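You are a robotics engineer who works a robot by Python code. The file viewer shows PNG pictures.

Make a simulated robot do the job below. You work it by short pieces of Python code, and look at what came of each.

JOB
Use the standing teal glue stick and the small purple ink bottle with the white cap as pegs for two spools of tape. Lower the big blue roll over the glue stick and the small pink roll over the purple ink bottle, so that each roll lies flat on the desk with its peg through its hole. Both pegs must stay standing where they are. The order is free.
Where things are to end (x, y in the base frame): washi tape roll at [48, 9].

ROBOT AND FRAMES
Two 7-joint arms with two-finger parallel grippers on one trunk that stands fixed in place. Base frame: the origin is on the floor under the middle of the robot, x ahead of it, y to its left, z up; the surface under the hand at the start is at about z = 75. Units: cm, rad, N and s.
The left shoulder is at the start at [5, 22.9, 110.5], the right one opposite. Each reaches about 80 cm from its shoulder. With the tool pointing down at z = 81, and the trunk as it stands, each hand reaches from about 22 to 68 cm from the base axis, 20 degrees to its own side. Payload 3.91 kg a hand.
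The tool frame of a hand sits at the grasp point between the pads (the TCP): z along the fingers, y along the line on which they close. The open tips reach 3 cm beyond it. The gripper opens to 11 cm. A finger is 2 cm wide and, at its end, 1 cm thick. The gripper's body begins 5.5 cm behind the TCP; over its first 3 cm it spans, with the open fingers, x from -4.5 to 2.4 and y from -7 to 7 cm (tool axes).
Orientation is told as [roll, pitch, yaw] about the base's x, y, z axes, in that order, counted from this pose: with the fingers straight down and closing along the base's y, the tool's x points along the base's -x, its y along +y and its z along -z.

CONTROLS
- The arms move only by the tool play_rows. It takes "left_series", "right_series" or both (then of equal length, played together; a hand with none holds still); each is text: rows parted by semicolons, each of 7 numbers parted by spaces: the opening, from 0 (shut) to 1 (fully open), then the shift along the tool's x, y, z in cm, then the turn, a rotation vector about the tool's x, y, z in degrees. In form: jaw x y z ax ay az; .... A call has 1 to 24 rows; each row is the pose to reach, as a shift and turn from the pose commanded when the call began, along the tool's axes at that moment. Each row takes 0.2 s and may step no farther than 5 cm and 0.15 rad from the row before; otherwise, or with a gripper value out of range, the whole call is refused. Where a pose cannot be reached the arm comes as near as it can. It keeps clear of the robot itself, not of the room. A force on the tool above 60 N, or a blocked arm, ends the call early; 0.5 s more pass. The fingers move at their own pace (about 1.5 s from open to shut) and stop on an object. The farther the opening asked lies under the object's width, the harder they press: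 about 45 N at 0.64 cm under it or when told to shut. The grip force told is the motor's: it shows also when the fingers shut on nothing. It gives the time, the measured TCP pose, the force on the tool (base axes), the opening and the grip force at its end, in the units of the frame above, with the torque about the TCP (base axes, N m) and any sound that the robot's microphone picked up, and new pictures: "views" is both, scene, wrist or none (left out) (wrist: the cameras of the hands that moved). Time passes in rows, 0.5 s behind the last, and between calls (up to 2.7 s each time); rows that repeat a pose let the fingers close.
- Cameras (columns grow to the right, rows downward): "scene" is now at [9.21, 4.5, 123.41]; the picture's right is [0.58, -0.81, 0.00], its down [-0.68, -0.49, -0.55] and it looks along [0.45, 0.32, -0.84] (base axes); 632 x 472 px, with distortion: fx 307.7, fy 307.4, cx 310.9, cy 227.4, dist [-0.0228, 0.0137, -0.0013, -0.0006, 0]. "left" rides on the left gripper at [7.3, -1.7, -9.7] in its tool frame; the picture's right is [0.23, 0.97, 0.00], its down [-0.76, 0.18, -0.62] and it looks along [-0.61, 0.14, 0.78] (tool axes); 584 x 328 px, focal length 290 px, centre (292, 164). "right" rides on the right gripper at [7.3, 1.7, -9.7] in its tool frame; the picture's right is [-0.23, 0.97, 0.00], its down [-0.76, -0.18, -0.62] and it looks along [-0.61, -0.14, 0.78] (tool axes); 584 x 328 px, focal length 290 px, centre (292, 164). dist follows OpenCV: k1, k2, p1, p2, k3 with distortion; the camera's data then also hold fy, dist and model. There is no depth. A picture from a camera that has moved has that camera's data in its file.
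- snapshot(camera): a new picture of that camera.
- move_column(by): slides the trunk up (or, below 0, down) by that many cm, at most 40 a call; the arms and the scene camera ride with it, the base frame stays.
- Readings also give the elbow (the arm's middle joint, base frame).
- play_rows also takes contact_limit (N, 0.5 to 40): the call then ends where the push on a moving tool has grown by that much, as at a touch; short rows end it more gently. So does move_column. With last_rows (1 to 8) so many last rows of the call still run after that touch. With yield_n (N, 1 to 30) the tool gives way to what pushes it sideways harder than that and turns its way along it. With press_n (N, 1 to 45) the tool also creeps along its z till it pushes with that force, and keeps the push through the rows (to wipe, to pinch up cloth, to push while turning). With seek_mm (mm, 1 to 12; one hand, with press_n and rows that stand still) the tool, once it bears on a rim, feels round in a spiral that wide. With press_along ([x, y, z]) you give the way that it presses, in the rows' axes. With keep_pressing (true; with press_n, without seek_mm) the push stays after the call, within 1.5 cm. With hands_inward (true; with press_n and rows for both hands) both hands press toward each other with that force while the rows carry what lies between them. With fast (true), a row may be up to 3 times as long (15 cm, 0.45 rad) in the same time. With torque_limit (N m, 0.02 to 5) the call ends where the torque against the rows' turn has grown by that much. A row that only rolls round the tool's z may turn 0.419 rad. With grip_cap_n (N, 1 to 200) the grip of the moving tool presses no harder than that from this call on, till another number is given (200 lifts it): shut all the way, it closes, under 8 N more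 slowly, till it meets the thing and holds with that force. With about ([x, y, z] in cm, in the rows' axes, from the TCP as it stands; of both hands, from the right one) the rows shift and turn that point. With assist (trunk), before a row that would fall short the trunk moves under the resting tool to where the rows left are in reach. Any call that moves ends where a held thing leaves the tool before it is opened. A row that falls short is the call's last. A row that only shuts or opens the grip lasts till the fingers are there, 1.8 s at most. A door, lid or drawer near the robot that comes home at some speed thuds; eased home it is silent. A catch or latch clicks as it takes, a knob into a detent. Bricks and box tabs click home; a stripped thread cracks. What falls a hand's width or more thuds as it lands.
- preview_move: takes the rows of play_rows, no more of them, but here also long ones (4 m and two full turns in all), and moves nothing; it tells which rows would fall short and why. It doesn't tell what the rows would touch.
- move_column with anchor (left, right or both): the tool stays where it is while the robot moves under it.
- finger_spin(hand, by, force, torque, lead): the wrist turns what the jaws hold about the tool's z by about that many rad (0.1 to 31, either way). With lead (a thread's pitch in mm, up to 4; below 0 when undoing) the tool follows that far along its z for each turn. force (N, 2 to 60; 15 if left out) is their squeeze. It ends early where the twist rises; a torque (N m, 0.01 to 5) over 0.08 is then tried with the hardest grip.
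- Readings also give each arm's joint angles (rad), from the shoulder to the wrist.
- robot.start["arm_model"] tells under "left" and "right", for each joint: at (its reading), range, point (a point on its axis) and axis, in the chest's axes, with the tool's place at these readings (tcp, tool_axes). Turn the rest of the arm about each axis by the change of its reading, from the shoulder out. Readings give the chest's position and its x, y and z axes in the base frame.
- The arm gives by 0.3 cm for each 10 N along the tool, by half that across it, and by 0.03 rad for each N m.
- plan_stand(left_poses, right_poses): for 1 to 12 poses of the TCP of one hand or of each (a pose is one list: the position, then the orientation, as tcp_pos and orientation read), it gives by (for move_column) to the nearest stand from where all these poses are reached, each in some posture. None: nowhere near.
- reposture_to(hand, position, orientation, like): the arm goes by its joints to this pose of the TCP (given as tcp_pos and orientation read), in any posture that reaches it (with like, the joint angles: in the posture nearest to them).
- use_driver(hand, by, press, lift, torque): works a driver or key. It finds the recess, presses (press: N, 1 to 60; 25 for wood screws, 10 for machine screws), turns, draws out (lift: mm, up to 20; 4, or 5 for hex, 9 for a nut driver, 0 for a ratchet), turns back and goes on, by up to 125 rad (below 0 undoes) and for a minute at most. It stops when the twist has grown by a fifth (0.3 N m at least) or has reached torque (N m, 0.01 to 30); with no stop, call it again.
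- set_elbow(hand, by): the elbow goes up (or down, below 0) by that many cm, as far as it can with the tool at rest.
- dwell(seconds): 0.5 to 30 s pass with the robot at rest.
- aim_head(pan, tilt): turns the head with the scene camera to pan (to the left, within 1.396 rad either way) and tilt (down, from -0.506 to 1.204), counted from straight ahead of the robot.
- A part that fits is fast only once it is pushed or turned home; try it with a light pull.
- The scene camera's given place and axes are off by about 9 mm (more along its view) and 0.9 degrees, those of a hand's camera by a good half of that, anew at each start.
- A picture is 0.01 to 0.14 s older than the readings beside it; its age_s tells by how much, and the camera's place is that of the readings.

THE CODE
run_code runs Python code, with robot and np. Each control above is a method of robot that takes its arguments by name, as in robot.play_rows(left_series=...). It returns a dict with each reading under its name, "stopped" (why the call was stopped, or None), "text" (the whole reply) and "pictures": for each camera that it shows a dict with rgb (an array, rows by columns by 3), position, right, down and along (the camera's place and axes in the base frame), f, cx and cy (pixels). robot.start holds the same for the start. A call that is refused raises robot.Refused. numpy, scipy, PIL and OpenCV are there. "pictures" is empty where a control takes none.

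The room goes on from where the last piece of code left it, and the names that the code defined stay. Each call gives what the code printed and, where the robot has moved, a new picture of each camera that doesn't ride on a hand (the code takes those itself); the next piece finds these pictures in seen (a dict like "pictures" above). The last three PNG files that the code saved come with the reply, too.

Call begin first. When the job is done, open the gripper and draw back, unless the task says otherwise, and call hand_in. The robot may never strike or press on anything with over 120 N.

Request:
begin()

```text
The code runs in /workdir/runs/start0.
clock: 0.0
left_tcp_pos: [41.01, 40.52, 101.62]
left_orientation: [0.0, -0.001, -0.001]
left_contact_force: [0.6, -0.5, -0.4]
left_torque: [0.0, -0.02, 0.03]
left_grip_width: 10.99
left_grasp_force: 0.1
left_joint angles: [-0.466, 2.0, 0.515, 1.785, 1.944, -1.501, 0.407]
left_elbow: [13.1, 50.72, 122.11]
right_tcp_pos: [44.87, 3.65, 104.2]
right_orientation: [0.0, -0.001, 0.0]
right_contact_force: [0.6, 0.4, -0.3]
right_torque: [0.01, -0.02, -0.01]
right_grip_width: 11.0
right_grasp_force: 0.0
right_joint angles: [1.763, 0.105, -1.412, 1.382, -1.414, 1.778, -1.831]
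right_elbow: [35.55, -24.18, 116.94]
trunk travel left (down, up): [-32.5, 17.8]
chest position: [-0.12, 0.0, 110.47]
chest axes: [[1.0, -0.0002, 0.0], [0.0002, 1.0, 0.0], [0.0, 0.0, 1.0]]
head pan, tilt: [0.621, 0.99]
at 0 s; pictures: scene
```

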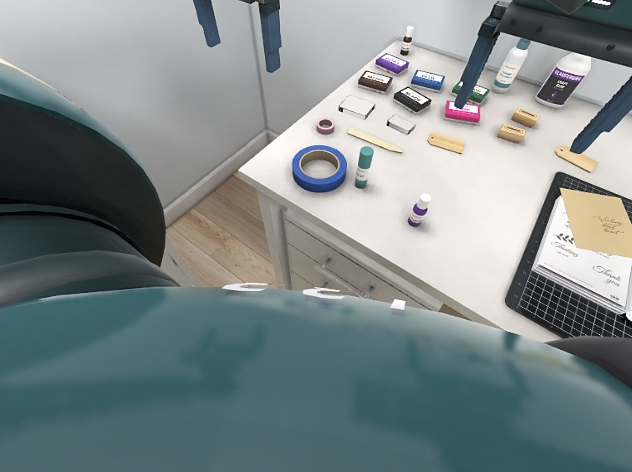

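```python
from PIL import Image
import cv2
print({k:(v if k not in('pictures','arm_model','text') else '...') for k,v in robot.start.items()})
print(robot.start['arm_model'])
def save(p,name,scale=2,crop=None):
    im=Image.fromarray(p['rgb'])
    if crop: im=im.crop(crop)
    im=im.resize((int(im.width*scale),int(im.height*scale)),Image.LANCZOS); im.save(name)
P={}
for c in ['scene','left','right']:
    r=robot.snapshot(camera=c)
    P[c]=r['pictures'][c]
    print(c,{k:v for k,v in P[c].items() if k!='rgb'})
save(P['scene'],'s.png',4,(260,90,480,250))
save(P['left'],'l.png'); save(P['right'],'r.png')
```

```text
{'stopped': None, 'text': '...', 'clock': 0.0, 'left_tcp_pos': [41.01, 40.52, 101.62], 'left_orientation': [0.0, -0.001, -0.001], 'left_contact_force': [0.6, -0.5, -0.4], 'left_torque': [0.0, -0.02, 0.03], 'left_grip_width': 10.99, 'left_grasp_force': 0.1, 'left_joint angles': [-0.466, 2.0, 0.515, 1.785, 1.944, -1.501, 0.407], 'left_elbow': [13.1, 50.72, 122.11], 'right_tcp_pos': [44.87, 3.65, 104.2], 'right_orientation': [0.0, -0.001, 0.0], 'right_contact_force': [0.6, 0.4, -0.3], 'right_torque': [0.01, -0.02, -0.01], 'right_grip_width': 11.0, 'right_grasp_force': 0.0, 'right_joint angles': [1.763, 0.105, -1.412, 1.382, -1.414, 1.778, -1.831], 'right_elbow': [35.55, -24.18, 116.94], 'trunk travel left (down, up)': [-32.5, 17.8], 'chest position': [-0.12, 0.0, 110.47], 'chest axes': [[1.0, -0.0002, 0.0], [0.0002, 1.0, 0.0], [0.0, 0.0, 1.0]], 'head pan, tilt': [0.621, 0.99], 'pictures': '...', 'arm_model': '...'}
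{'left': {'at': [-0.466, 1.99945, 0.51574, 1.78565, 1.94499, -1.50098, 0.40701], 'range': [[-1.15192, 2.96706], [-0.40143, 2.56563], [-2.56563, 2.56563], [0.03491, 2.51327], [-2.86234, 2.86234], [-2.00713, 2.00713], [-3.00197, 3.00197]], 'point': [[5.0, 16.46, 0.0], [5.0, 22.9, 0.0], [6.74, 31.36, 3.45], [12.75, 50.69, 11.53], [22.33, 48.59, 11.59], [41.02, 40.55, 10.17], [41.02, 40.55, 4.67]], 'axis': [[0.0, -1.0, 0.0], [0.8934, 0.0, -0.4493], [-0.1868, -0.9095, -0.3713], [0.0851, 0.3616, -0.9284], [-0.9164, 0.3942, 0.0696], [-0.3952, -0.9186, -0.0004], [-0.0004, -0.0002, 1.0]], 'slides': [False, False, False, False, False, False, False], 'tcp': [41.03, 40.55, -8.83], 'tool_axes': [[-1.0, -0.0008, -0.0004], [-0.0008, 1.0, 0.0002], [0.0004, 0.0002, -1.0]]}, 'right': {'at': [1.76261, 0.10402, -1.41267, 1.38282, -1.41319, 1.77884, -1.83102], 'range': [[-1.15192, 2.96706], [-0.40143, 2.56563], [-2.56563, 2.56563], [0.03491, 2.51327], [-2.86234, 2.86234], [-2.00713, 2.00713], [-3.00197, 3.00197]], 'point': [[5.0, -16.46, 0.0], [5.0, -22.9, 0.0], [14.08, -23.87, 1.76], [35.41, -24.16, 6.22], [39.72, -15.65, 8.51], [44.86, 3.64, 12.73], [44.86, 3.64, 7.23]], 'axis': [[0.0, -1.0, 0.0], [0.1906, 0.0, -0.9817], [0.9764, -0.1039, 0.1895], [-0.2042, -0.1567, 0.9663], [0.2519, 0.9454, 0.2066], [-0.9663, 0.2575, -0.0001], [0.0001, 0.0, -1.0]], 'slides': [False, False, False, False, False, False, False], 'tcp': [44.86, 3.64, -6.27], 'tool_axes': [[-1.0, 0.0002, -0.0001], [0.0002, 1.0, 0.0], [0.0001, 0.0, -1.0]]}}
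scene {'position': array([  9.21,   4.5 , 123.41]), 'right': array([ 0.5821, -0.8131,  0.    ]), 'down': array([-0.6798, -0.4866, -0.5487]), 'along': array([ 0.4462,  0.3194, -0.836 ]), 'f': 307.7, 'cx': 310.9, 'cy': 227.4, 'fy': 307.4, 'dist': array([-0.0228,  0.0137, -0.0013, -0.0006,  0.    ]), 'model': 'radial', 'age_s': 0.051}
left {'position': array([ 33.83,  38.9 , 111.34]), 'right': array([-2.275e-01,  9.738e-01,  6.000e-04]), 'down': array([0.7612, 0.1774, 0.6238]), 'along': array([ 0.6074,  0.1424, -0.7815]), 'f': 290.4, 'cx': 292.0, 'cy': 164.0, 'age_s': 0.037}
right {'position': array([ 37.38,   5.39, 113.89]), 'right': array([0.2287, 0.9734, 0.0012]), 'down': array([ 0.7608, -0.1795,  0.6236]), 'along': array([ 0.6074, -0.1417, -0.7817]), 'f': 290.4, 'cx': 292.0, 'cy': 164.0, 'age_s': 0.032}
at 0 s; pictures: s.png, l.png, r.png
```

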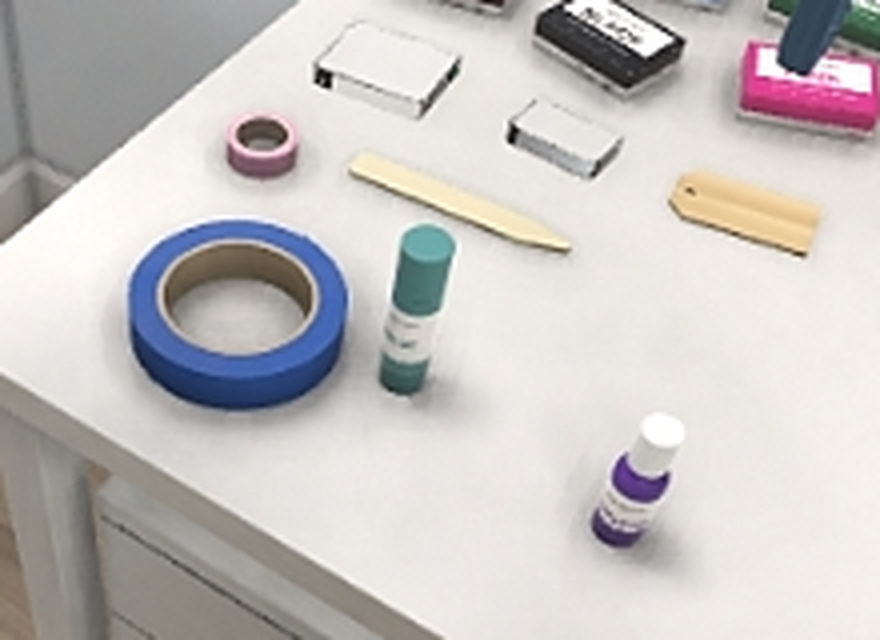

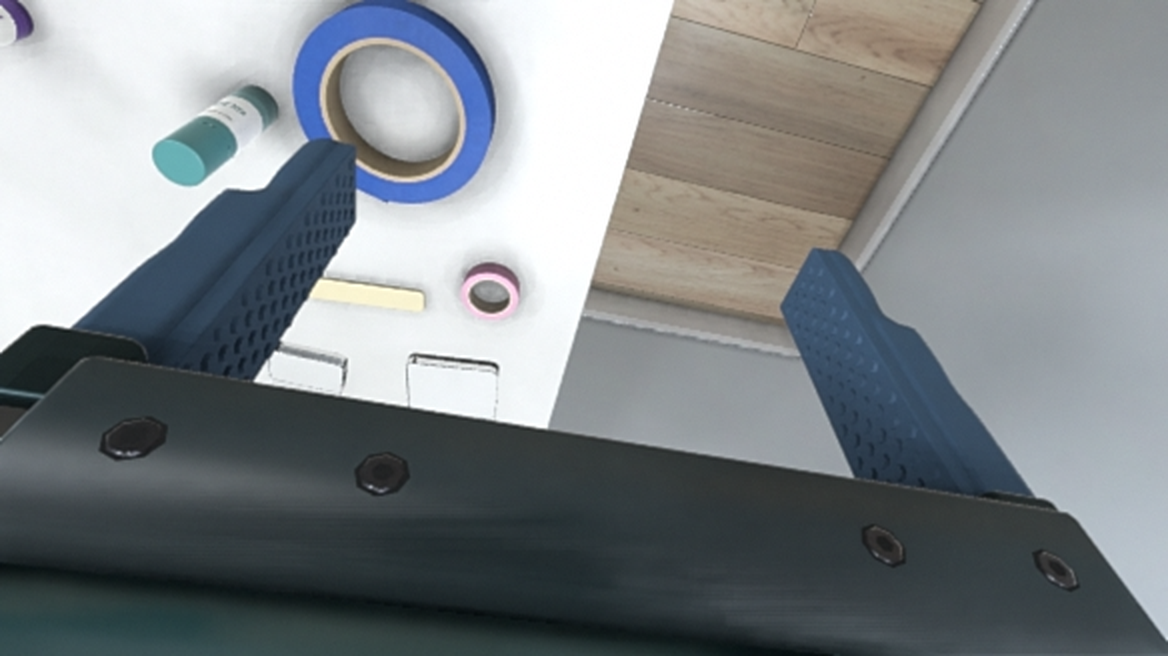

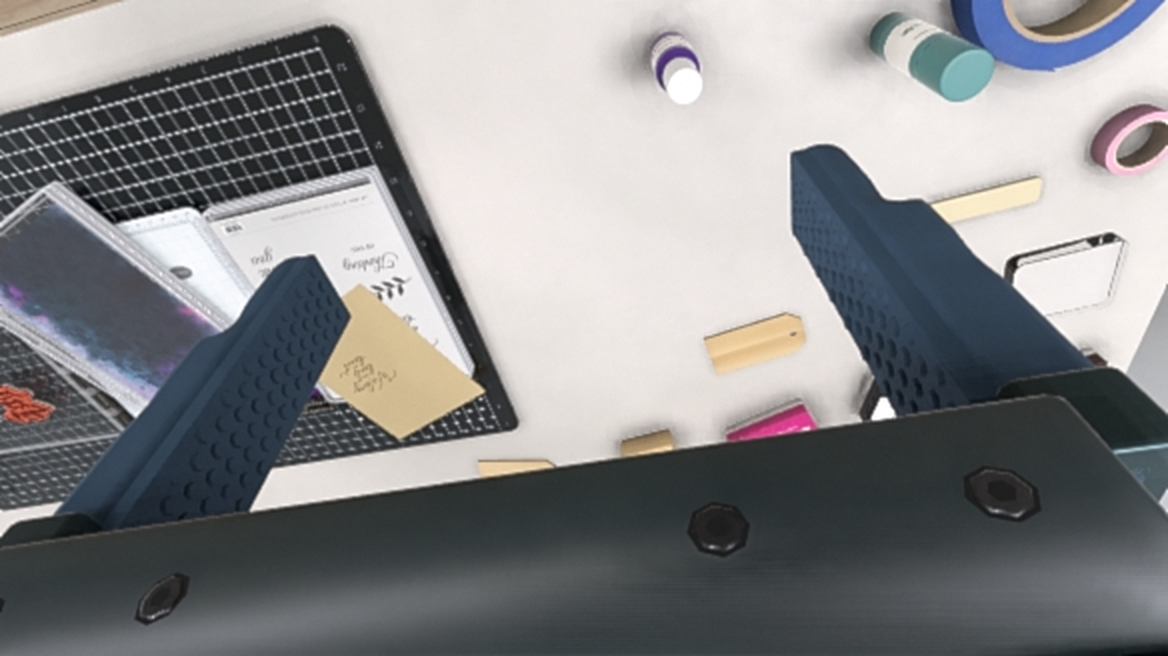

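```python
from scipy.spatial.transform import Rotation as Rot
def ray(p,u,v):
    f=p['f']; fy=p.get('fy',f)
    if 'dist' in p:
        K=np.array([[f,0,p['cx']],[0,fy,p['cy']],[0,0,1]])
        x,y=cv2.undistortPoints(np.array([[[u,v]]],float),K,np.array(p['dist'])).ravel()
    else: x,y=(u-p['cx'])/f,(v-p['cy'])/fy
    d=np.array(p['along'])+x*np.array(p['right'])+y*np.array(p['down'])
    return np.array(p['position'],float),d/np.linalg.norm(d)
def onz(p,u,v,z):
    o,d=ray(p,u,v); return o+d*(z-o[2])/d[2]
def proj(p,X):
    X=np.atleast_2d(X)-np.array(p['position'])
    x=X@np.array(p['right']);y=X@np.array(p['down']);z=X@np.array(p['along'])
    x=x/z;y=y/z
    if 'dist' in p:
        k1,k2,p1,p2,k3=p['dist'];r2=x*x+y*y;s=1+k1*r2+k2*r2**2+k3*r2**3
        x,y=x*s+2*p1*x*y+p2*(r2+2*x*x),y*s+p1*(r2+2*y*y)+2*p2*x*y
    return np.stack([p['f']*x+p['cx'],p.get('fy',p['f'])*y+p['cy']],1)
def tri(rs):
    A=np.zeros((3,3));b=np.zeros(3)
    for o,d in rs:
        M=np.eye(3)-np.outer(d,d);A+=M;b+=M@o
    X=np.linalg.solve(A,b)
    return X.round(2),[round(float(np.linalg.norm(np.cross(X-o,d))),2) for o,d in rs]
S,L,R=P['scene'],P['left'],P['right']
sc=lambda u,v:(260+u/4-.5,90+v/4-.5)
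print('glue top',tri([ray(S,*sc(428,244)),ray(L,179/2,161/2),ray(R,968/2,75/2)]))
print('ink top',tri([ray(S,*sc(662,431)),ray(R,685/2,86/2)]))
print('pink top',tri([ray(S,*sc(262,135)),ray(L,491/2,296/2),ray(R,1143/2,143/2)]))
print('blue top',tri([ray(S,*sc(239,298)),ray(L,393/2,110/2)]))
print('folder',tri([ray(S,*sc(353,165)),ray(L,424/2,300/2),ray(R,1041/2,190/2)]))
for z in (76.5,77.4):
  print([onz(S,*sc(*q),z).round(1) for q in [(129,298),(348,298),(158,298),(320,298),(226,135),(298,135),(238,135),(286,135)]])
print(onz(S,*sc(403,380),75),onz(S,*sc(618,527),75))
```

```text
glue top (array([49.79, 21.68, 83.71]), [0.62, 0.32, 0.37])
ink top (array([47.27,  8.16, 82.65]), [0.3, 0.3])
pink top (array([59.93, 37.6 , 76.3 ]), [0.74, 0.36, 0.44])
blue top (array([47.76, 30.33, 76.61]), [0.39, 0.39])
folder (array([62.6 , 32.66, 74.9 ]), [0.69, 0.32, 0.58])
[array([44.9, 35. , 76.5]), array([51.6, 25.6, 76.5]), array([45.8, 33.8, 76.5]), array([50.8, 26.8, 76.5]), array([58.8, 38.5, 76.5]), array([61.2, 35.1, 76.5]), array([59.2, 37.9, 76.5]), array([60.8, 35.6, 76.5])]
[array([44.2, 34.4, 77.4]), array([50.8, 25.2, 77.4]), array([45.1, 33.2, 77.4]), array([50. , 26.4, 77.4]), array([57.8, 37.8, 77.4]), array([60.2, 34.5, 77.4]), array([58.2, 37.3, 77.4]), array([59.8, 35. , 77.4])]
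[49.66231198 20.87042735 75.        ] [47.66228219  7.77622747 75.        ]
at 0 s; pictures: none, as the robot has not moved
```

```python
R0=np.diag([-1.,1,-1])
def o2R(o): return Rot.from_euler('xyz',o).as_matrix()@R0
def R2o(Rm): return Rot.from_matrix(Rm@R0.T).as_euler('xyz')
last=dict(robot.start)
def upd(r):
    global last
    last={**last,**r}; return r
def pose(h): return np.array(last[h+'_tcp_pos'],float),o2R(last[h+'_orientation'])
cmd={h:pose(h) for h in('left','right')}
jaw={'left':1.0,'right':1.0}
def mkrows(h,p,Rm,j,step=2.5,astep=0.1,hold=0,base=None):
    p0,Ra=base or cmd[h]
    d=Ra.T@(np.array(p,float)-p0); rv=Rot.from_matrix(Ra.T@Rm).as_rotvec()
    n=max(1,int(np.ceil(np.linalg.norm(d)/step)),int(np.ceil(np.linalg.norm(rv)/astep)))
    return d,rv,n
def fmt(rows): return '; '.join(' '.join('%.4f'%x for x in r) for r in rows)
def show(r,h):
    print(h,'pos',r[h+'_tcp_pos'],'ori',r[h+'_orientation'],'F',r[h+'_contact_force'],'T',r[h+'_torque'],'w',r[h+'_grip_width'],'gf',r[h+'_grasp_force'],'stop',r['stopped'])
def go(h,p=None,o=None,j=None,step=2.5,astep=0.1,hold=0,quiet=False,**kw):
    if p is None: p=cmd[h][0]
    p=np.array(p,float)
    Rm=cmd[h][1] if o is None else (o2R(o) if np.ndim(o)==1 else o)
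    if j is not None: jaw[h]=j
    while True:
        d,rv,n=mkrows(h,p,Rm,jaw[h],step,astep)
        m=min(n,24-hold)
        rows=[[jaw[h],*(d*i/n),*np.degrees(rv*i/n)] for i in range(1,m+1)]
        if m==n: rows+= [rows[-1]]*hold
        r=upd(robot.play_rows(**{h+'_series':fmt(rows)},**kw))
        p0,Ra=cmd[h]
        cmd[h]=(p0+Ra@(d*m/n),Ra@Rot.from_rotvec(rv*m/n).as_matrix())
        if r['stopped'] or np.linalg.norm(pose(h)[0]-cmd[h][0])>0.6:
            print('!!',r['text']); cmd[h]=pose(h); break
        if m==n: break
    if not quiet: show(r,h)
    return r
def prev(h,p,o=None):
    Rm=cmd[h][1] if o is None else (o2R(o) if np.ndim(o)==1 else o)
    d,rv,n=mkrows(h,p,Rm,1,4,0.14); n=min(n,24)
    rows=[[jaw[h],*(d*i/n),*np.degrees(rv*i/n)] for i in range(1,n+1)]
    print(robot.preview_move(**{h+'_series':fmt(rows)})['text'])
V=[]
def snap(c):
    r=upd(robot.snapshot(camera=c)); p=r['pictures'][c]; p['cam']=c
    if c!='scene': p['tp'],p['tR']=pose(c)
    V.append(p); return p
for c in('left','right'):
    P[c]['cam']=c; P[c]['tp'],P[c]['tR']=pose(c); V.append(P[c])
prev('right',[42,-22,104]); prev('left',[50,28,94])
```

```text
every row is in reach
every row is in reach
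at 0 s; pictures: scene
```

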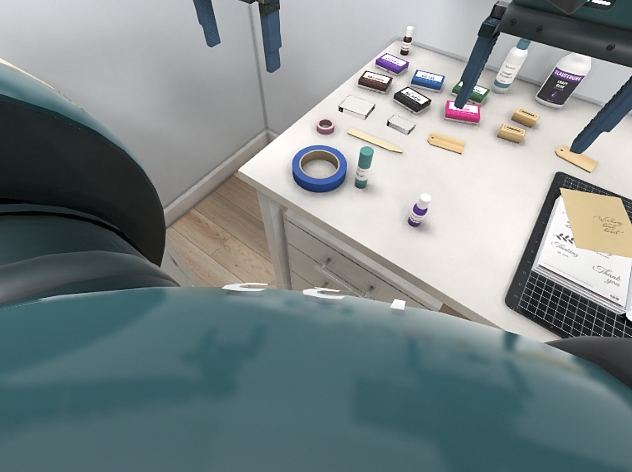

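```python
go('right',[42,-22,104],[0,0,0])
go('left',[42,27,98],[0,0,0],hold=2); a=snap('left'); save(a,'a.png')
go('left',[50,36,92],[0,0,0],hold=2); a=snap('left'); save(a,'b.png')
go('left',[42,13,94],[0,0,0],hold=2); a=snap('left'); save(a,'c.png')
```

```text
right pos [41.8, -22.06, 104.08] ori [0.002, -0.001, 0.0] F [-0.4, -0.3, 0.0] T [0.0, -0.02, 0.02] w 11.0 gf 0.2 stop None
left pos [42.22, 27.0, 97.86] ori [0.0, -0.001, 0.001] F [-0.9, 0.0, -0.2] T [-0.02, 0.0, 0.04] w 10.99 gf 0.1 stop None
left pos [50.01, 35.96, 91.8] ori [0.0, -0.001, -0.001] F [0.0, 0.1, -0.3] T [-0.01, 0.0, 0.0] w 10.99 gf 0.0 stop None
left pos [42.16, 12.84, 94.15] ori [0.001, -0.002, -0.001] F [-1.2, -0.9, 1.0] T [0.0, 0.02, 0.0] w 10.99 gf 0.1 stop None
at 9 s; pictures: scene, a.png, b.png, c.png
```

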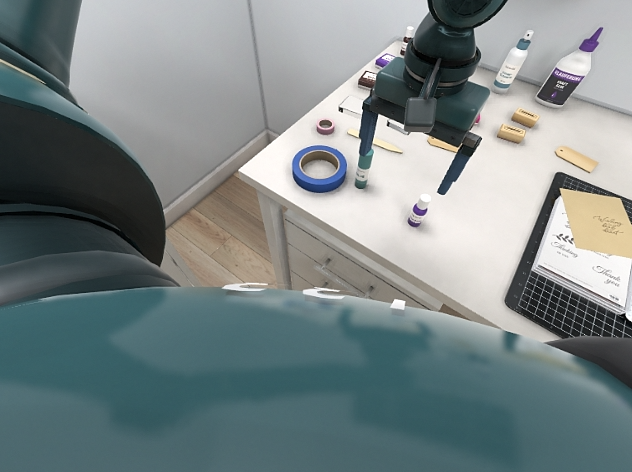

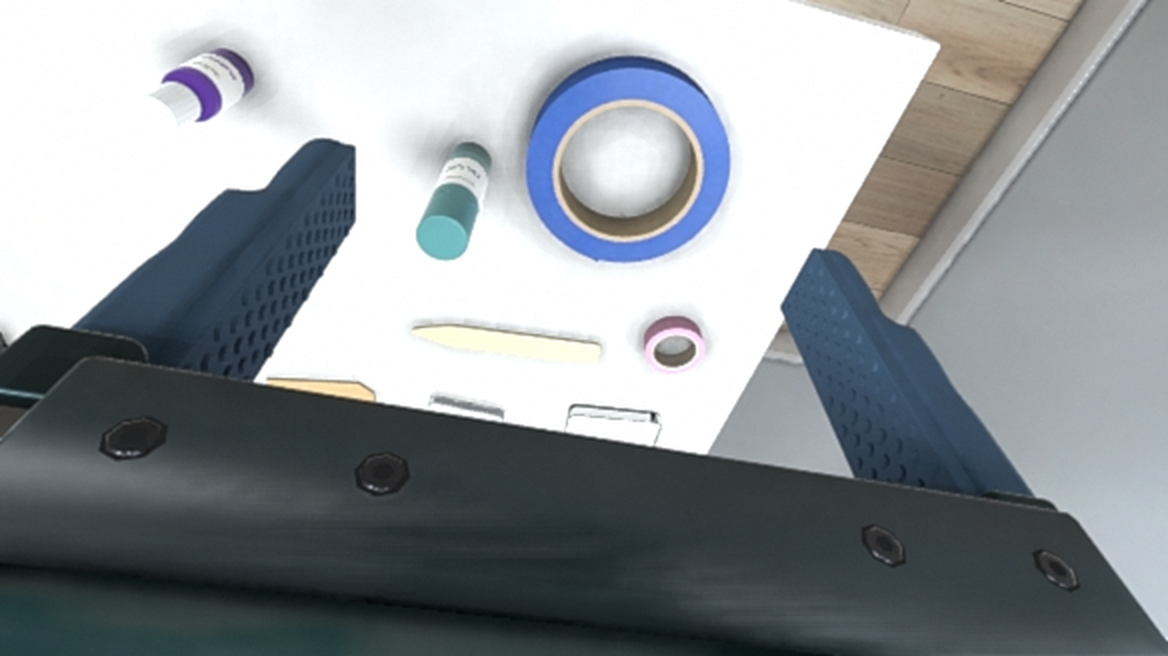

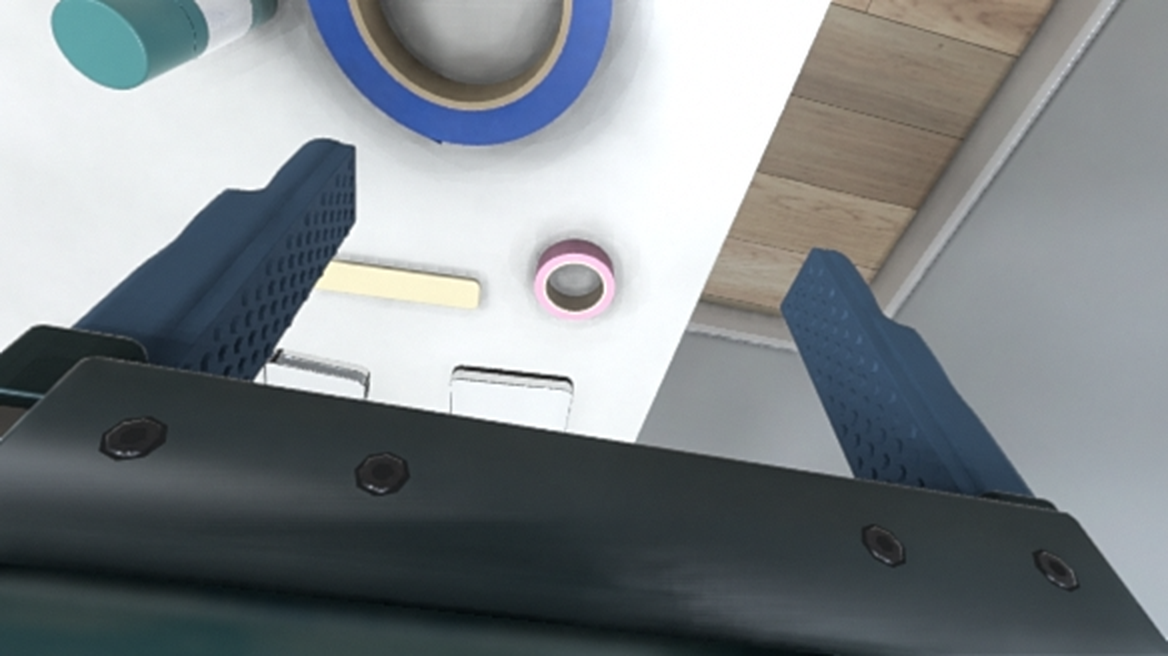

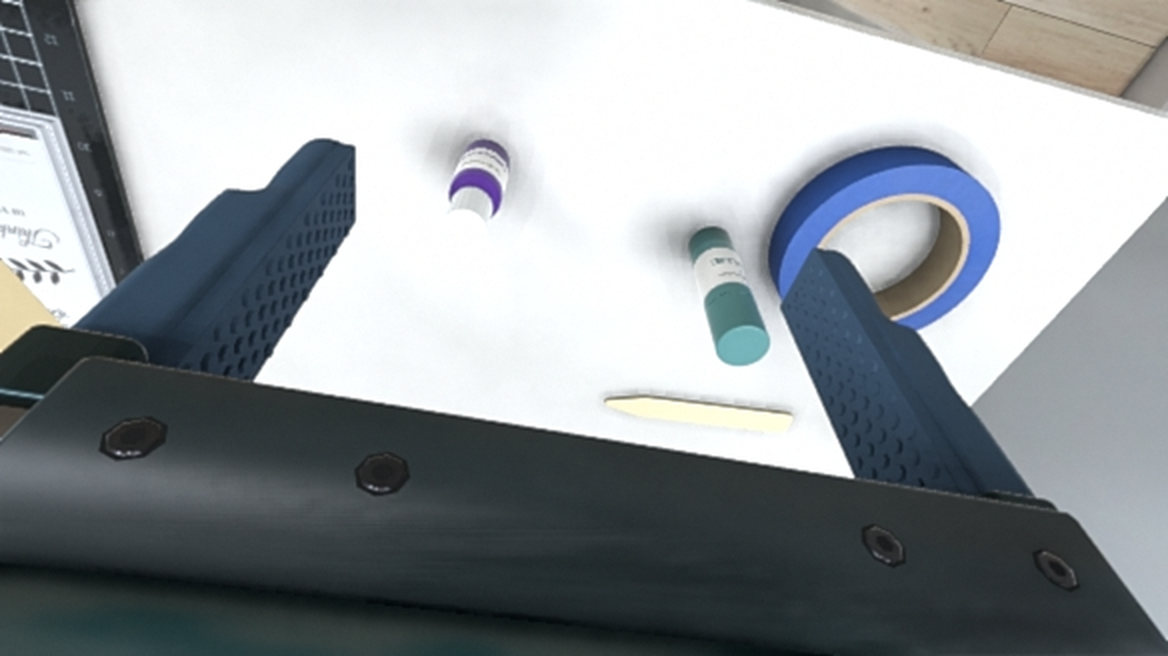

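```python
for i,(p,o) in enumerate([([46,18,94],[0,0,0.9]),([47,27,94],[0,0,-0.9]),([50,22,93],[0,0,-1.5])]):
    go('left',p,o,hold=2); a=snap('left'); save(a,'abc'[i]+'.png'); print(last['left_joint angles'],last['left_elbow'])
```

```text
left pos [45.88, 18.11, 94.11] ori [0.0, 0.001, 0.907] F [-0.4, -0.1, 0.2] T [0.0, -0.01, 0.0] w 10.99 gf 0.1 stop None
[-1.035, 2.505, 0.935, 1.791, 1.946, -1.213, 1.852] [27.68, 40.09, 122.92]
left pos [47.11, 26.96, 93.97] ori [0.0, 0.002, -0.896] F [-0.5, -0.1, -0.1] T [-0.02, -0.01, -0.01] w 10.99 gf 0.1 stop None
[-1.002, 2.314, 0.867, 1.742, 1.911, -1.267, -0.171] [24.16, 44.74, 121.48]
left pos [50.2, 22.0, 93.12] ori [-0.004, 0.0, -1.501] F [-1.1, 0.4, 0.5] T [0.0, -0.02, 0.03] w 10.99 gf 0.1 stop None
[-1.115, 2.473, 0.96, 1.611, 1.93, -1.262, -0.723] [28.27, 40.85, 120.6]
at 17 s; pictures: scene, a.png, b.png, c.png
```

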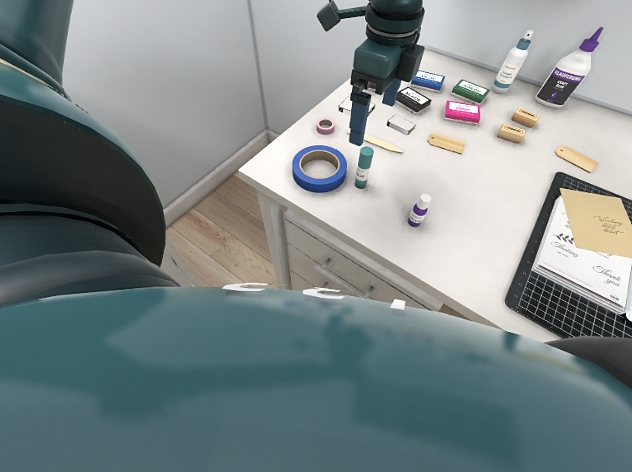

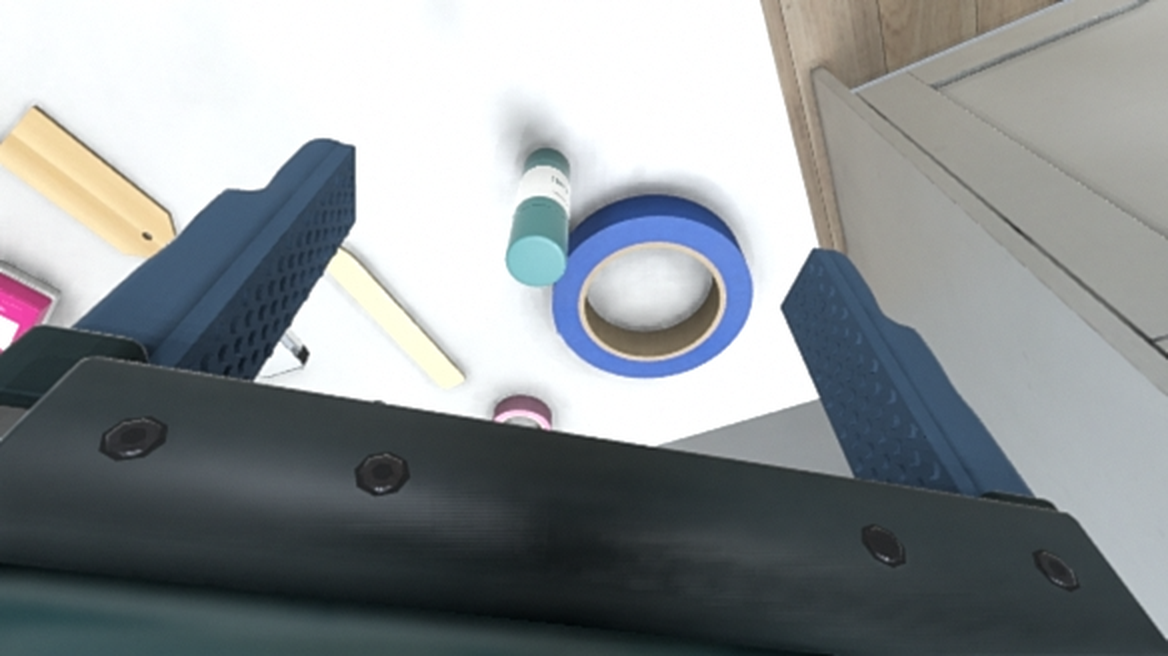

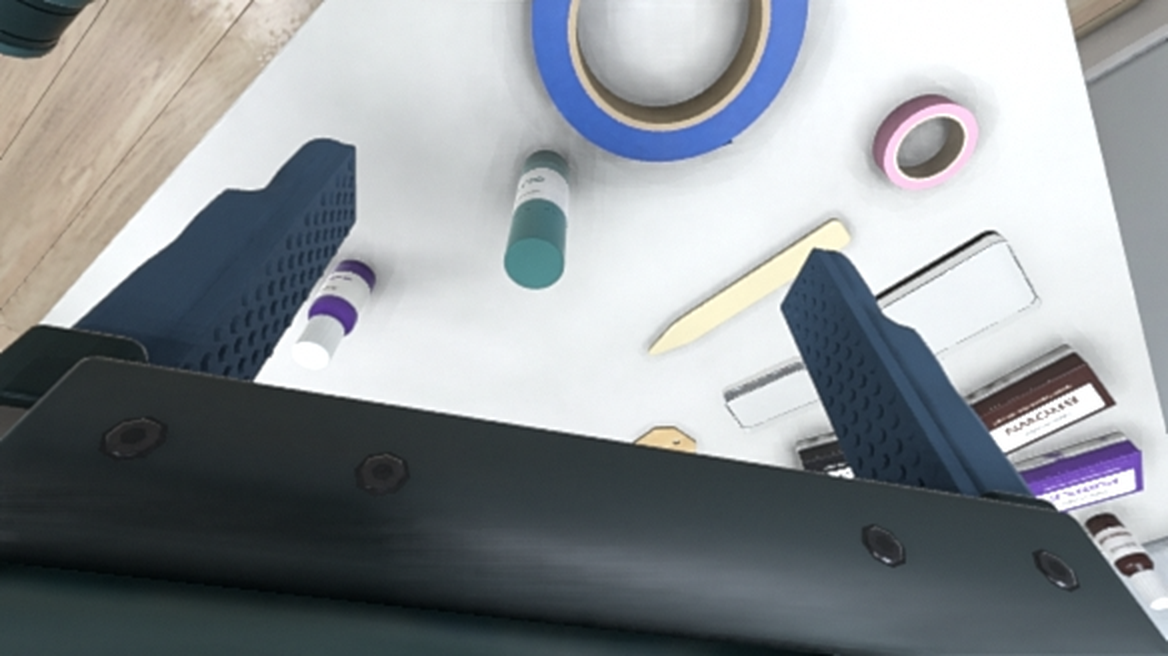

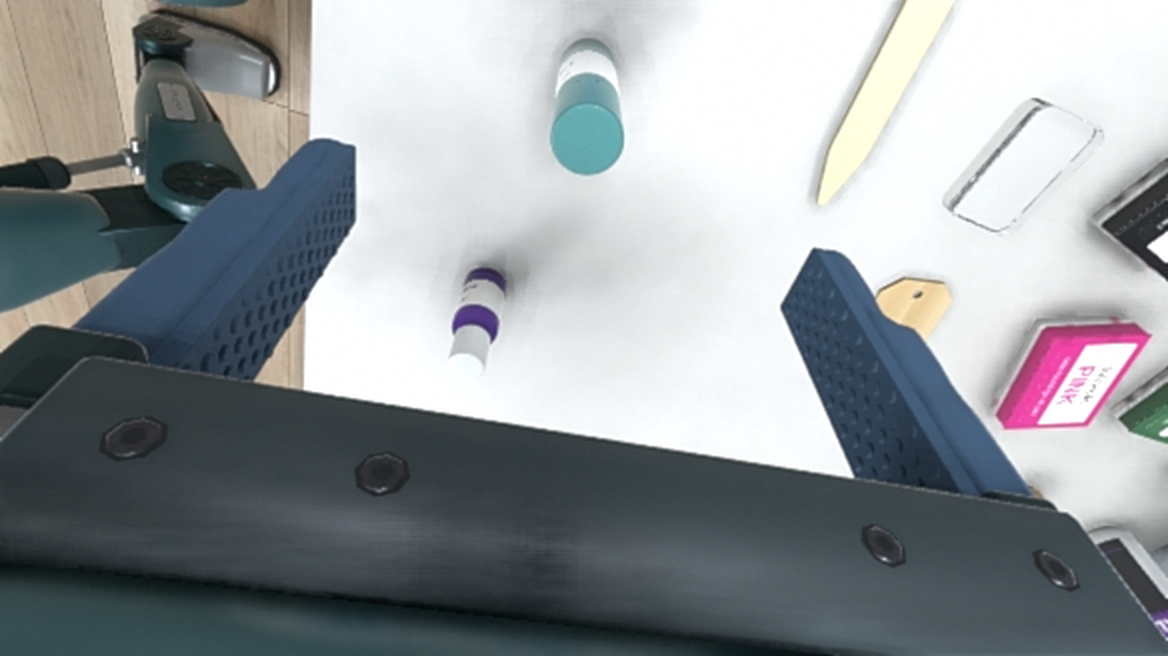

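```python
from scipy.optimize import least_squares
from scipy.ndimage import map_coordinates, gaussian_filter
def corr(p,c):
    Rc=np.stack([p['right'],p['down'],p['along']],1)
    q=dict(p); R2=Rc@Rot.from_rotvec(c[3:6]).as_matrix()
    q['position']=np.array(p['position'])+Rc@c[:3]; q['right'],q['down'],q['along']=R2.T
    return q
obs={'glue':{0:(179,161),2:(442,237),3:(99,40),4:(742,344),5:(536,260),6:(534,263),7:(587,139)},
'pink':{0:(491,296),2:(674,350),3:(574,286),6:(930,146)},
'blue':{0:(393,110),2:(628,170),5:(653,301)},
'fold':{2:(412,330),4:(605,401),6:(650,353),7:(820,205)}}
X0=np.array([[49.8,21.7,83.7],[60,37.6,76.3],[47.8,30.3,76.8],[62,22,75]])
def res(x):
    c=x[:6];X=x[6:].reshape(-1,3);r=[]
    for k,(n,ob) in enumerate(obs.items()):
        for i,uv in ob.items(): r+=list(proj(corr(V[i],c),X[k])[0]-(np.array(uv)/2))
    return np.r_[r,c[:3]/0.4*0.7,c[3:]/0.008*0.7]
s=least_squares(res,np.r_[np.zeros(6),X0.ravel()])
print(s.x[:6].round(4),s.x[6:].reshape(-1,3).round(2),s.fun.round(1))
CL=s.x[:6]
```

```text
[-0.0604  0.3522  0.2812  0.0009 -0.0036 -0.0034] [[49.98 21.91 83.86]
 [60.21 37.78 76.07]
 [47.63 30.55 77.09]
 [63.4  19.2  75.32]] [-0.5 -0.1  0.2 -0.  -0.2  0.5  0.  -0.7 -0.   0.1 -0.4  0.1  0.3 -0.6
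  0.2 -0.5  1.  -0.   0.6 -0.1 -0.5  1.1  0.2 -0.3 -0.3  0.4  0.2 -0.
  0.3  0.2 -0.1 -0.3 -0.7  0.5  0.2 -0.5 -0.1  0.6  0.5  0.1 -0.3 -0.3]
at 17 s; pictures: none, as the robot has not moved
```

```python
from PIL import ImageDraw
def circ(c,r,n=90,a0=0,a1=2*np.pi):
    t=np.linspace(a0,a1,n); return np.stack([c[0]+r*np.cos(t),c[1]+r*np.sin(t),np.full(n,c[2])],1)
def crop(p,cen,half,scale,curves=(),pts=()):
    u,v=np.round(cen).astype(int); box=(u-half,v-half,u+half,v+half)
    im=Image.fromarray(p['rgb']).crop(box).resize((2*half*scale,)*2,Image.BICUBIC); d=ImageDraw.Draw(im)
    for cv in curves:
        q=(proj(p,cv)+0.5-np.array(box[:2]))*scale
        for a in q: d.ellipse([a[0]-.8,a[1]-.8,a[0]+.8,a[1]+.8],fill=(255,0,0))
    return im
def sheet(ims,name,cols=3):
    w,h=ims[0].size; rows=(len(ims)+cols-1)//cols; o=Image.new('RGB',(w*cols,h*rows))
    for i,m in enumerate(ims): o.paste(m.resize((w,h)),(w*(i%cols),h*(i//cols)))
    o.save(name)
pk=np.array([60.21,37.78,76.2])
ims=[]
for i in (0,2,3,6):
    q=corr(V[i],CL); ims.append(crop(q,proj(q,pk)[0],32,8,[circ(pk,2.1,40),circ(pk,1.4,40),circ([*pk[:2],74.8],2.1,40)]))
sheet(ims,'a.png',2)
X,e=tri([ray(corr(V[6],CL),311/2,354/2),ray(corr(V[4],CL),468/2,222/2),ray(corr(V[7],CL),465/2,366/2),ray(corr(V[2],CL),165/2,109/2)]);print(X,e)
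ink=X
ims=[]
for i in (2,4,6,7,1):
    q=corr(V[i],CL) if i!=1 else V[1]; ims.append(crop(q,proj(q,[*ink[:2],79])[0],36,7,[circ(ink,0.85,30),circ([*ink[:2],79.5],1.2,30),circ([*ink[:2],74.9],1.2,30)]))
sheet(ims,'b.png',3)
```

```text
[47.78  9.09 82.09] [0.18, 0.03, 0.18, 0.36]
at 17 s; pictures: a.png, b.png
```

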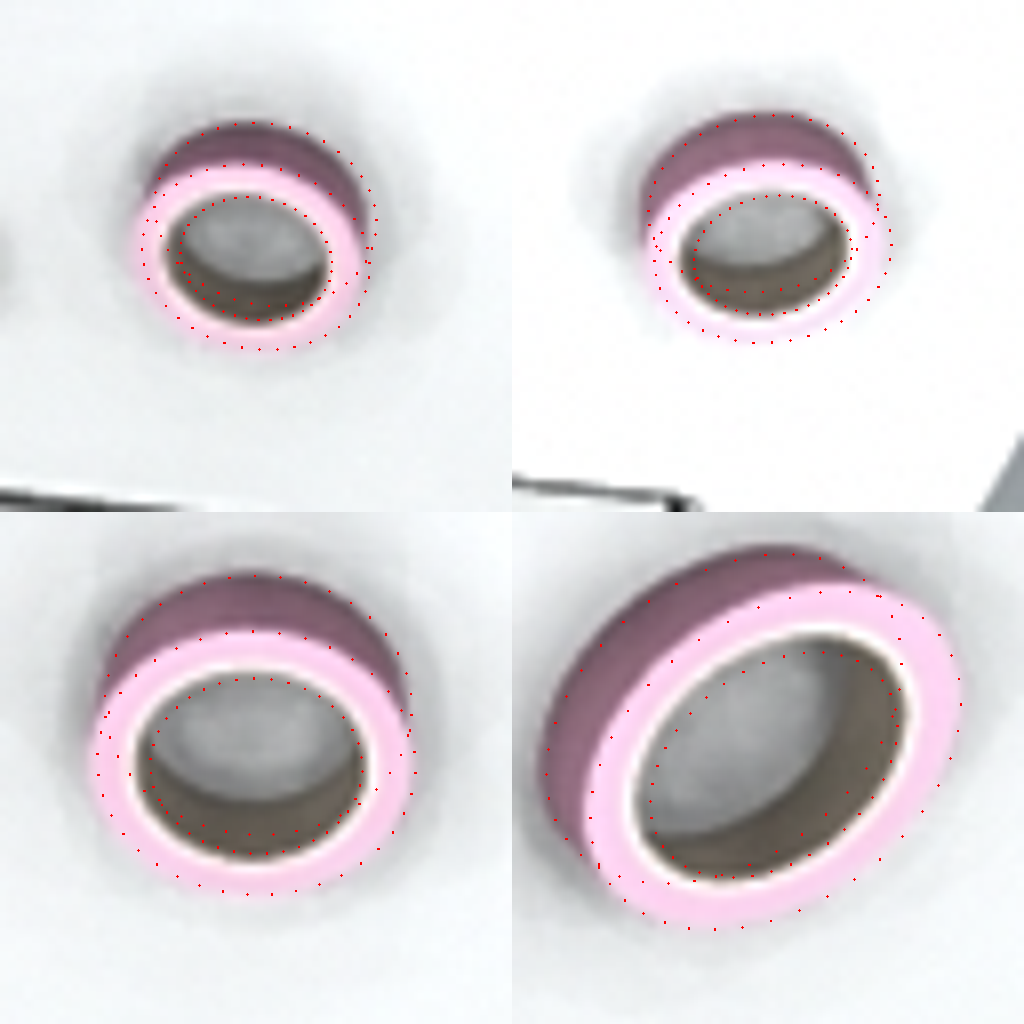

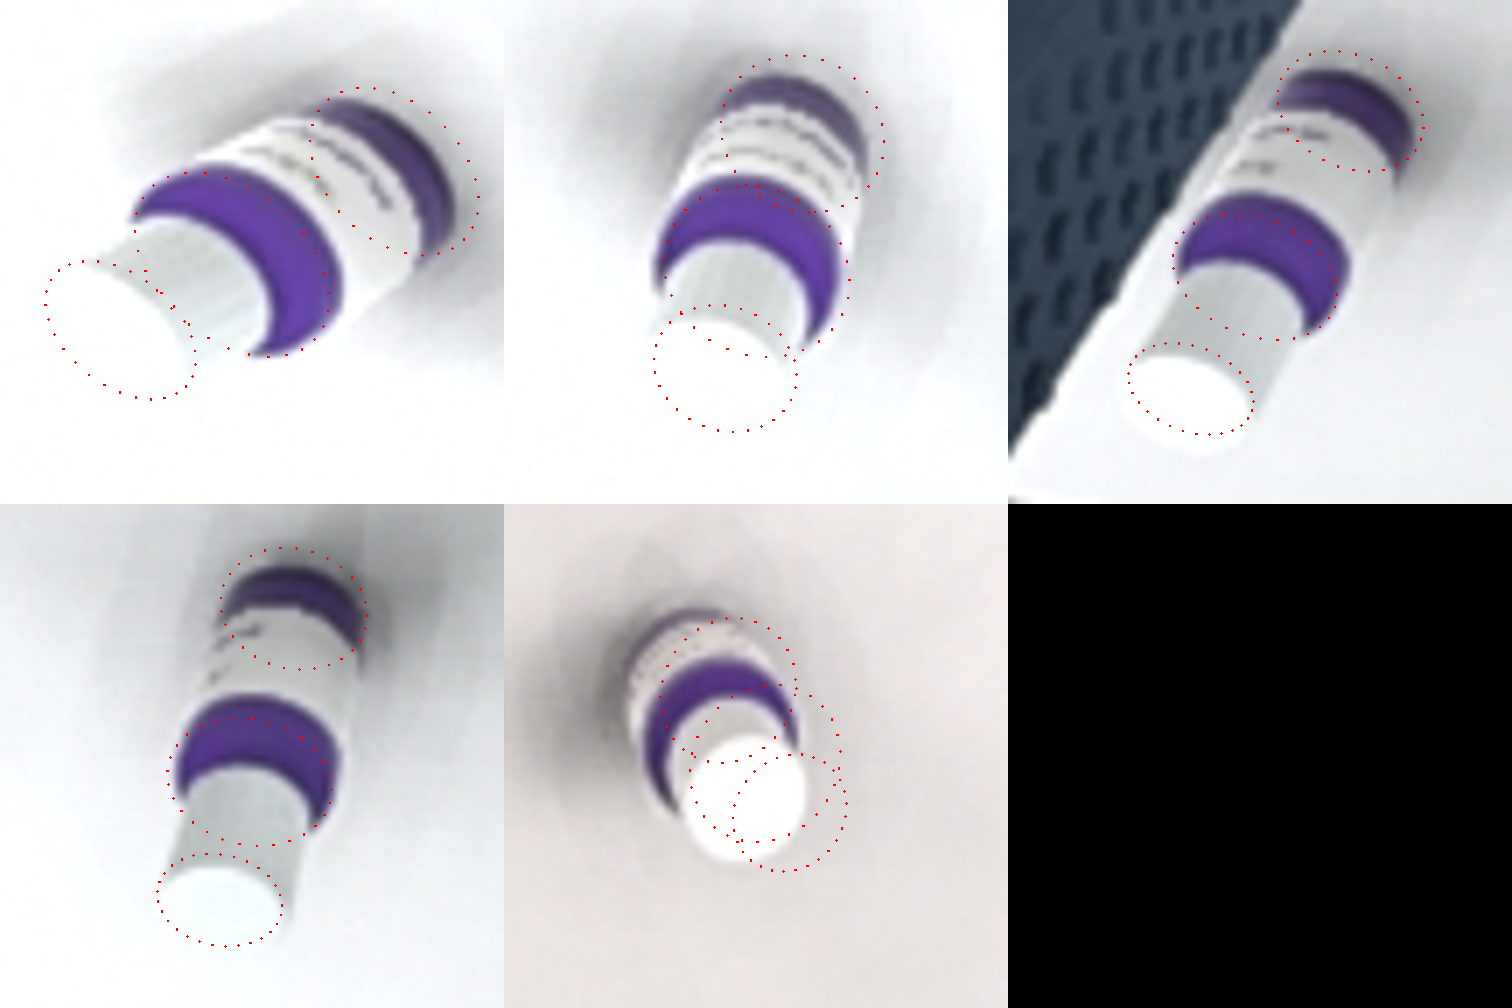

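```python
def edges(p,C,cen,chan,sign,rng=2.5,thr=4,mask=None):
    # C: 3D curve pts, cen: 3D centre ; look for max sign*d(chan)/d(outward)
    I=chan(p['rgb'].astype(float)); uv=proj(p,C)
    t=np.gradient(uv,axis=0); n=np.stack([t[:,1],-t[:,0]],1); n/=np.linalg.norm(n,axis=1)[:,None]
    n*=np.sign(((uv-proj(p,cen))*n).sum(1))[:,None]
    ss=np.arange(-rng,rng+.01,.1); out=[];ok=[]
    for k in range(len(uv)):
        if not(4<uv[k,0]<I.shape[1]-4 and 4<uv[k,1]<I.shape[0]-4): continue
        if mask is not None and mask[int(uv[k,1]),int(uv[k,0])]: continue
        q=uv[k]+ss[:,None]*n[k]
        g=lambda dd: map_coordinates(I,[(q[:,1]+dd*n[k,1]),(q[:,0]+dd*n[k,0])],order=1)
        G=sign*(g(.7)-g(-.7)); G=gaussian_filter(G,3); m=G.argmax()
        if G[m]>thr and 1<m<len(ss)-2: out.append(q[m])
    return np.array(out).reshape(-1,2)
lum=lambda a:a.mean(2)
bl=lambda a:a[...,2]-a[...,0]
pur=lambda a:a[...,2]-a[...,1]
teal=lambda a:a[...,1]-a[...,0]
pinkc=lambda a:a[...,0]-a[...,1]
stack=np.stack([V[i]['rgb'].mean(2) for i in (0,2,3,4,5,6,7)]).max(0)
HM=cv2.dilate((stack<135).astype(np.uint8),np.ones((9,9)))>0
def arc(p,c,r,kind,n=40,hw=1.2):
    a=np.arctan2(p['position'][1]-c[1],p['position'][0]-c[0])
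    if kind=='all': return circ(c,r,n*2)
    if kind=='far': a+=np.pi
    return circ(c,r,n,a-hw,a+hw)
# params
par=dict(gx=49.98,gy=21.91,gz=83.86,gr=1.25,px=60.21,py=37.75,pz=76.2,pri=1.52,pro=2.15,bx=47.63,by=30.55,bz=77.1,bri=4.0,bro=5.75,ix=47.8,iy=9.0,iz=82.3,icr=.9,ir=1.2,il1=79.0,dz=74.8,idz=75.1,icz=80.0)
feats=[('gx','gy','gz','gr','far',teal,-1,(0,2,3,4,6,7)),('gx','gy','gz','gr','near',lum,-1,(0,2,3,4,5,6,7)),
('px','py','pz','pri','all',lum,1,(0,2,3,6)),('px','py','pz','pro','near',lum,-1,(0,2,3,6)),('px','py','dz','pro','near',lum,1,(0,2,3,6)),('px','py','dz','pri','far',lum,-1,(0,2,3,6)),
('bx','by','bz','bri','all',bl,1,(0,2,3,4,5,6)),('bx','by','bz','bro','far',bl,-1,(0,2,3,4,5,6)),('bx','by','dz','bro','near',lum,1,(2,4,5)),
('ix','iy','il1','ir','near',lum,1,(2,4,6,7)),('ix','iy','idz','ir','near',lum,1,(2,4,6,7)),('ix','iy','iz','icr','near',lum,-1,(2,4,6,7)),('ix','iy','icz','icr','near',lum,1,())]
def fit(par,CL,feats,rng,DP=None):
    E=[]
    for fx,fy,fz,fr,kind,ch,sg,vs in feats:
        for i in vs:
            q=corr(V[i],CL); c=np.array([par[fx],par[fy],par[fz]])
            e=edges(q,arc(q,c,par[fr],kind),c,ch,sg,rng,mask=V[i].get('mask',HM))
            if len(e)>4: E.append((fx,fy,fz,fr,i,e))
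    keys=list(par); vs=sorted({e[4] for e in E})
    def res(x,split=False):
        pp=dict(zip(keys,x[6:])); r=[]; dp=x[6+len(keys):].reshape(-1,6)
        Q={i:corr(V[i],x[:6]+dp[k]) for k,i in enumerate(vs)}
        for fx,fy,fz,fr,i,e in E:
            q=Q[i]; d=q['along']+((e[:,0]-q['cx'])/q['f'])[:,None]*q['right']+((e[:,1]-q['cy'])/q['f'])[:,None]*q['down']
            t=(pp[fz]-q['position'][2])/d[:,2]; X=q['position']+d*t[:,None]
            r.append((np.hypot(X[:,0]-pp[fx],X[:,1]-pp[fy])-pp[fr])*q['f']/t/np.sqrt(len(e)/8))
        if split: return r
        return np.concatenate(r+[x[:3]/.4*.3,x[3:6]/.007*.3,(dp[:,:3]/.04*.3).ravel(),(dp[:,3:]/.0012*.3).ravel(),(x[6:6+len(keys)]-np.array([par[k] for k in keys]))*.05])
    s=least_squares(res,np.r_[CL,[par[k] for k in keys],np.zeros(6*len(vs))],loss='soft_l1',f_scale=.4,x_scale='jac')
    print('rms',[(e[2],e[3],e[4],round(float(np.sqrt((r**2).sum()/8)),2)) for e,r in zip(E,res(s.x,True)) if np.sqrt((r**2).sum()/8)>.45])
    return dict(zip(keys,s.x[6:])),s.x[:6]
for rng in (4,2.5,2):
    par,CL=fit(par,CL,feats,rng); print({k:round(float(v),2) for k,v in par.items()},CL.round(4))
ims=[]
for i in (2,4,6,7):
    q=corr(V[i],CL); I=[par['ix'],par['iy']]; ims.append(crop(q,proj(q,[*I,79])[0],36,7,[circ([*I,par['iz']],par['icr'],30),circ([*I,par['il1']],par['ir'],30),circ([*I,par['idz']],par['ir'],30)]))
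for i in (2,5):
    q=corr(V[i],CL); I=[par['bx'],par['by']]; ims.append(crop(q,proj(q,[*I,77])[0],63,4,[circ([*I,par['bz']],par['bri'],60),circ([*I,par['bz']],par['bro'],60),circ([*I,par['dz']],par['bro'],60),circ([*I,par['bz']],3.8,60)]))
sheet(ims,'b.png',3)
```

```text
rms [('gz', 'gr', 6, 0.53), ('dz', 'pri', 0, 0.48), ('dz', 'pri', 2, 1.05), ('dz', 'pri', 3, 0.6), ('dz', 'pri', 6, 1.12), ('dz', 'bro', 5, 0.85), ('iz', 'icr', 4, 0.68)]
{'gx': 49.96, 'gy': 21.95, 'gz': 83.88, 'gr': 1.18, 'px': 60.06, 'py': 37.72, 'pz': 76.34, 'pri': 1.5, 'pro': 2.11, 'bx': 47.69, 'by': 30.67, 'bz': 77.4, 'bri': 4.13, 'bro': 5.58, 'ix': 47.89, 'iy': 8.96, 'iz': 82.06, 'icr': 0.88, 'ir': 1.18, 'il1': 78.58, 'dz': 74.9, 'idz': 75.05, 'icz': 80.0} [-1.198e-01  2.828e-01  2.196e-01  1.000e-04  6.000e-04 -1.600e-03]
rms [('gz', 'gr', 6, 0.53), ('dz', 'pri', 6, 1.26), ('dz', 'bro', 5, 0.6)]
{'gx': 49.96, 'gy': 21.95, 'gz': 83.88, 'gr': 1.18, 'px': 60.06, 'py': 37.72, 'pz': 76.35, 'pri': 1.5, 'pro': 2.11, 'bx': 47.69, 'by': 30.67, 'bz': 77.41, 'bri': 4.13, 'bro': 5.58, 'ix': 47.89, 'iy': 8.96, 'iz': 82.07, 'icr': 0.89, 'ir': 1.19, 'il1': 78.58, 'dz': 74.91, 'idz': 75.05, 'icz': 80.0} [-1.238e-01  2.838e-01  2.220e-01  1.000e-04  8.000e-04 -1.600e-03]
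rms [('gz', 'gr', 6, 0.52), ('dz', 'pri', 6, 1.2)]
{'gx': 49.96, 'gy': 21.95, 'gz': 83.88, 'gr': 1.18, 'px': 60.06, 'py': 37.72, 'pz': 76.35, 'pri': 1.5, 'pro': 2.11, 'bx': 47.69, 'by': 30.67, 'bz': 77.41, 'bri': 4.13, 'bro': 5.58, 'ix': 47.89, 'iy': 8.96, 'iz': 82.08, 'icr': 0.89, 'ir': 1.19, 'il1': 78.59, 'dz': 74.92, 'idz': 75.05, 'icz': 80.0} [-0.1247  0.2823  0.2206  0.      0.0008 -0.0016]
at 17 s; pictures: b.png
```

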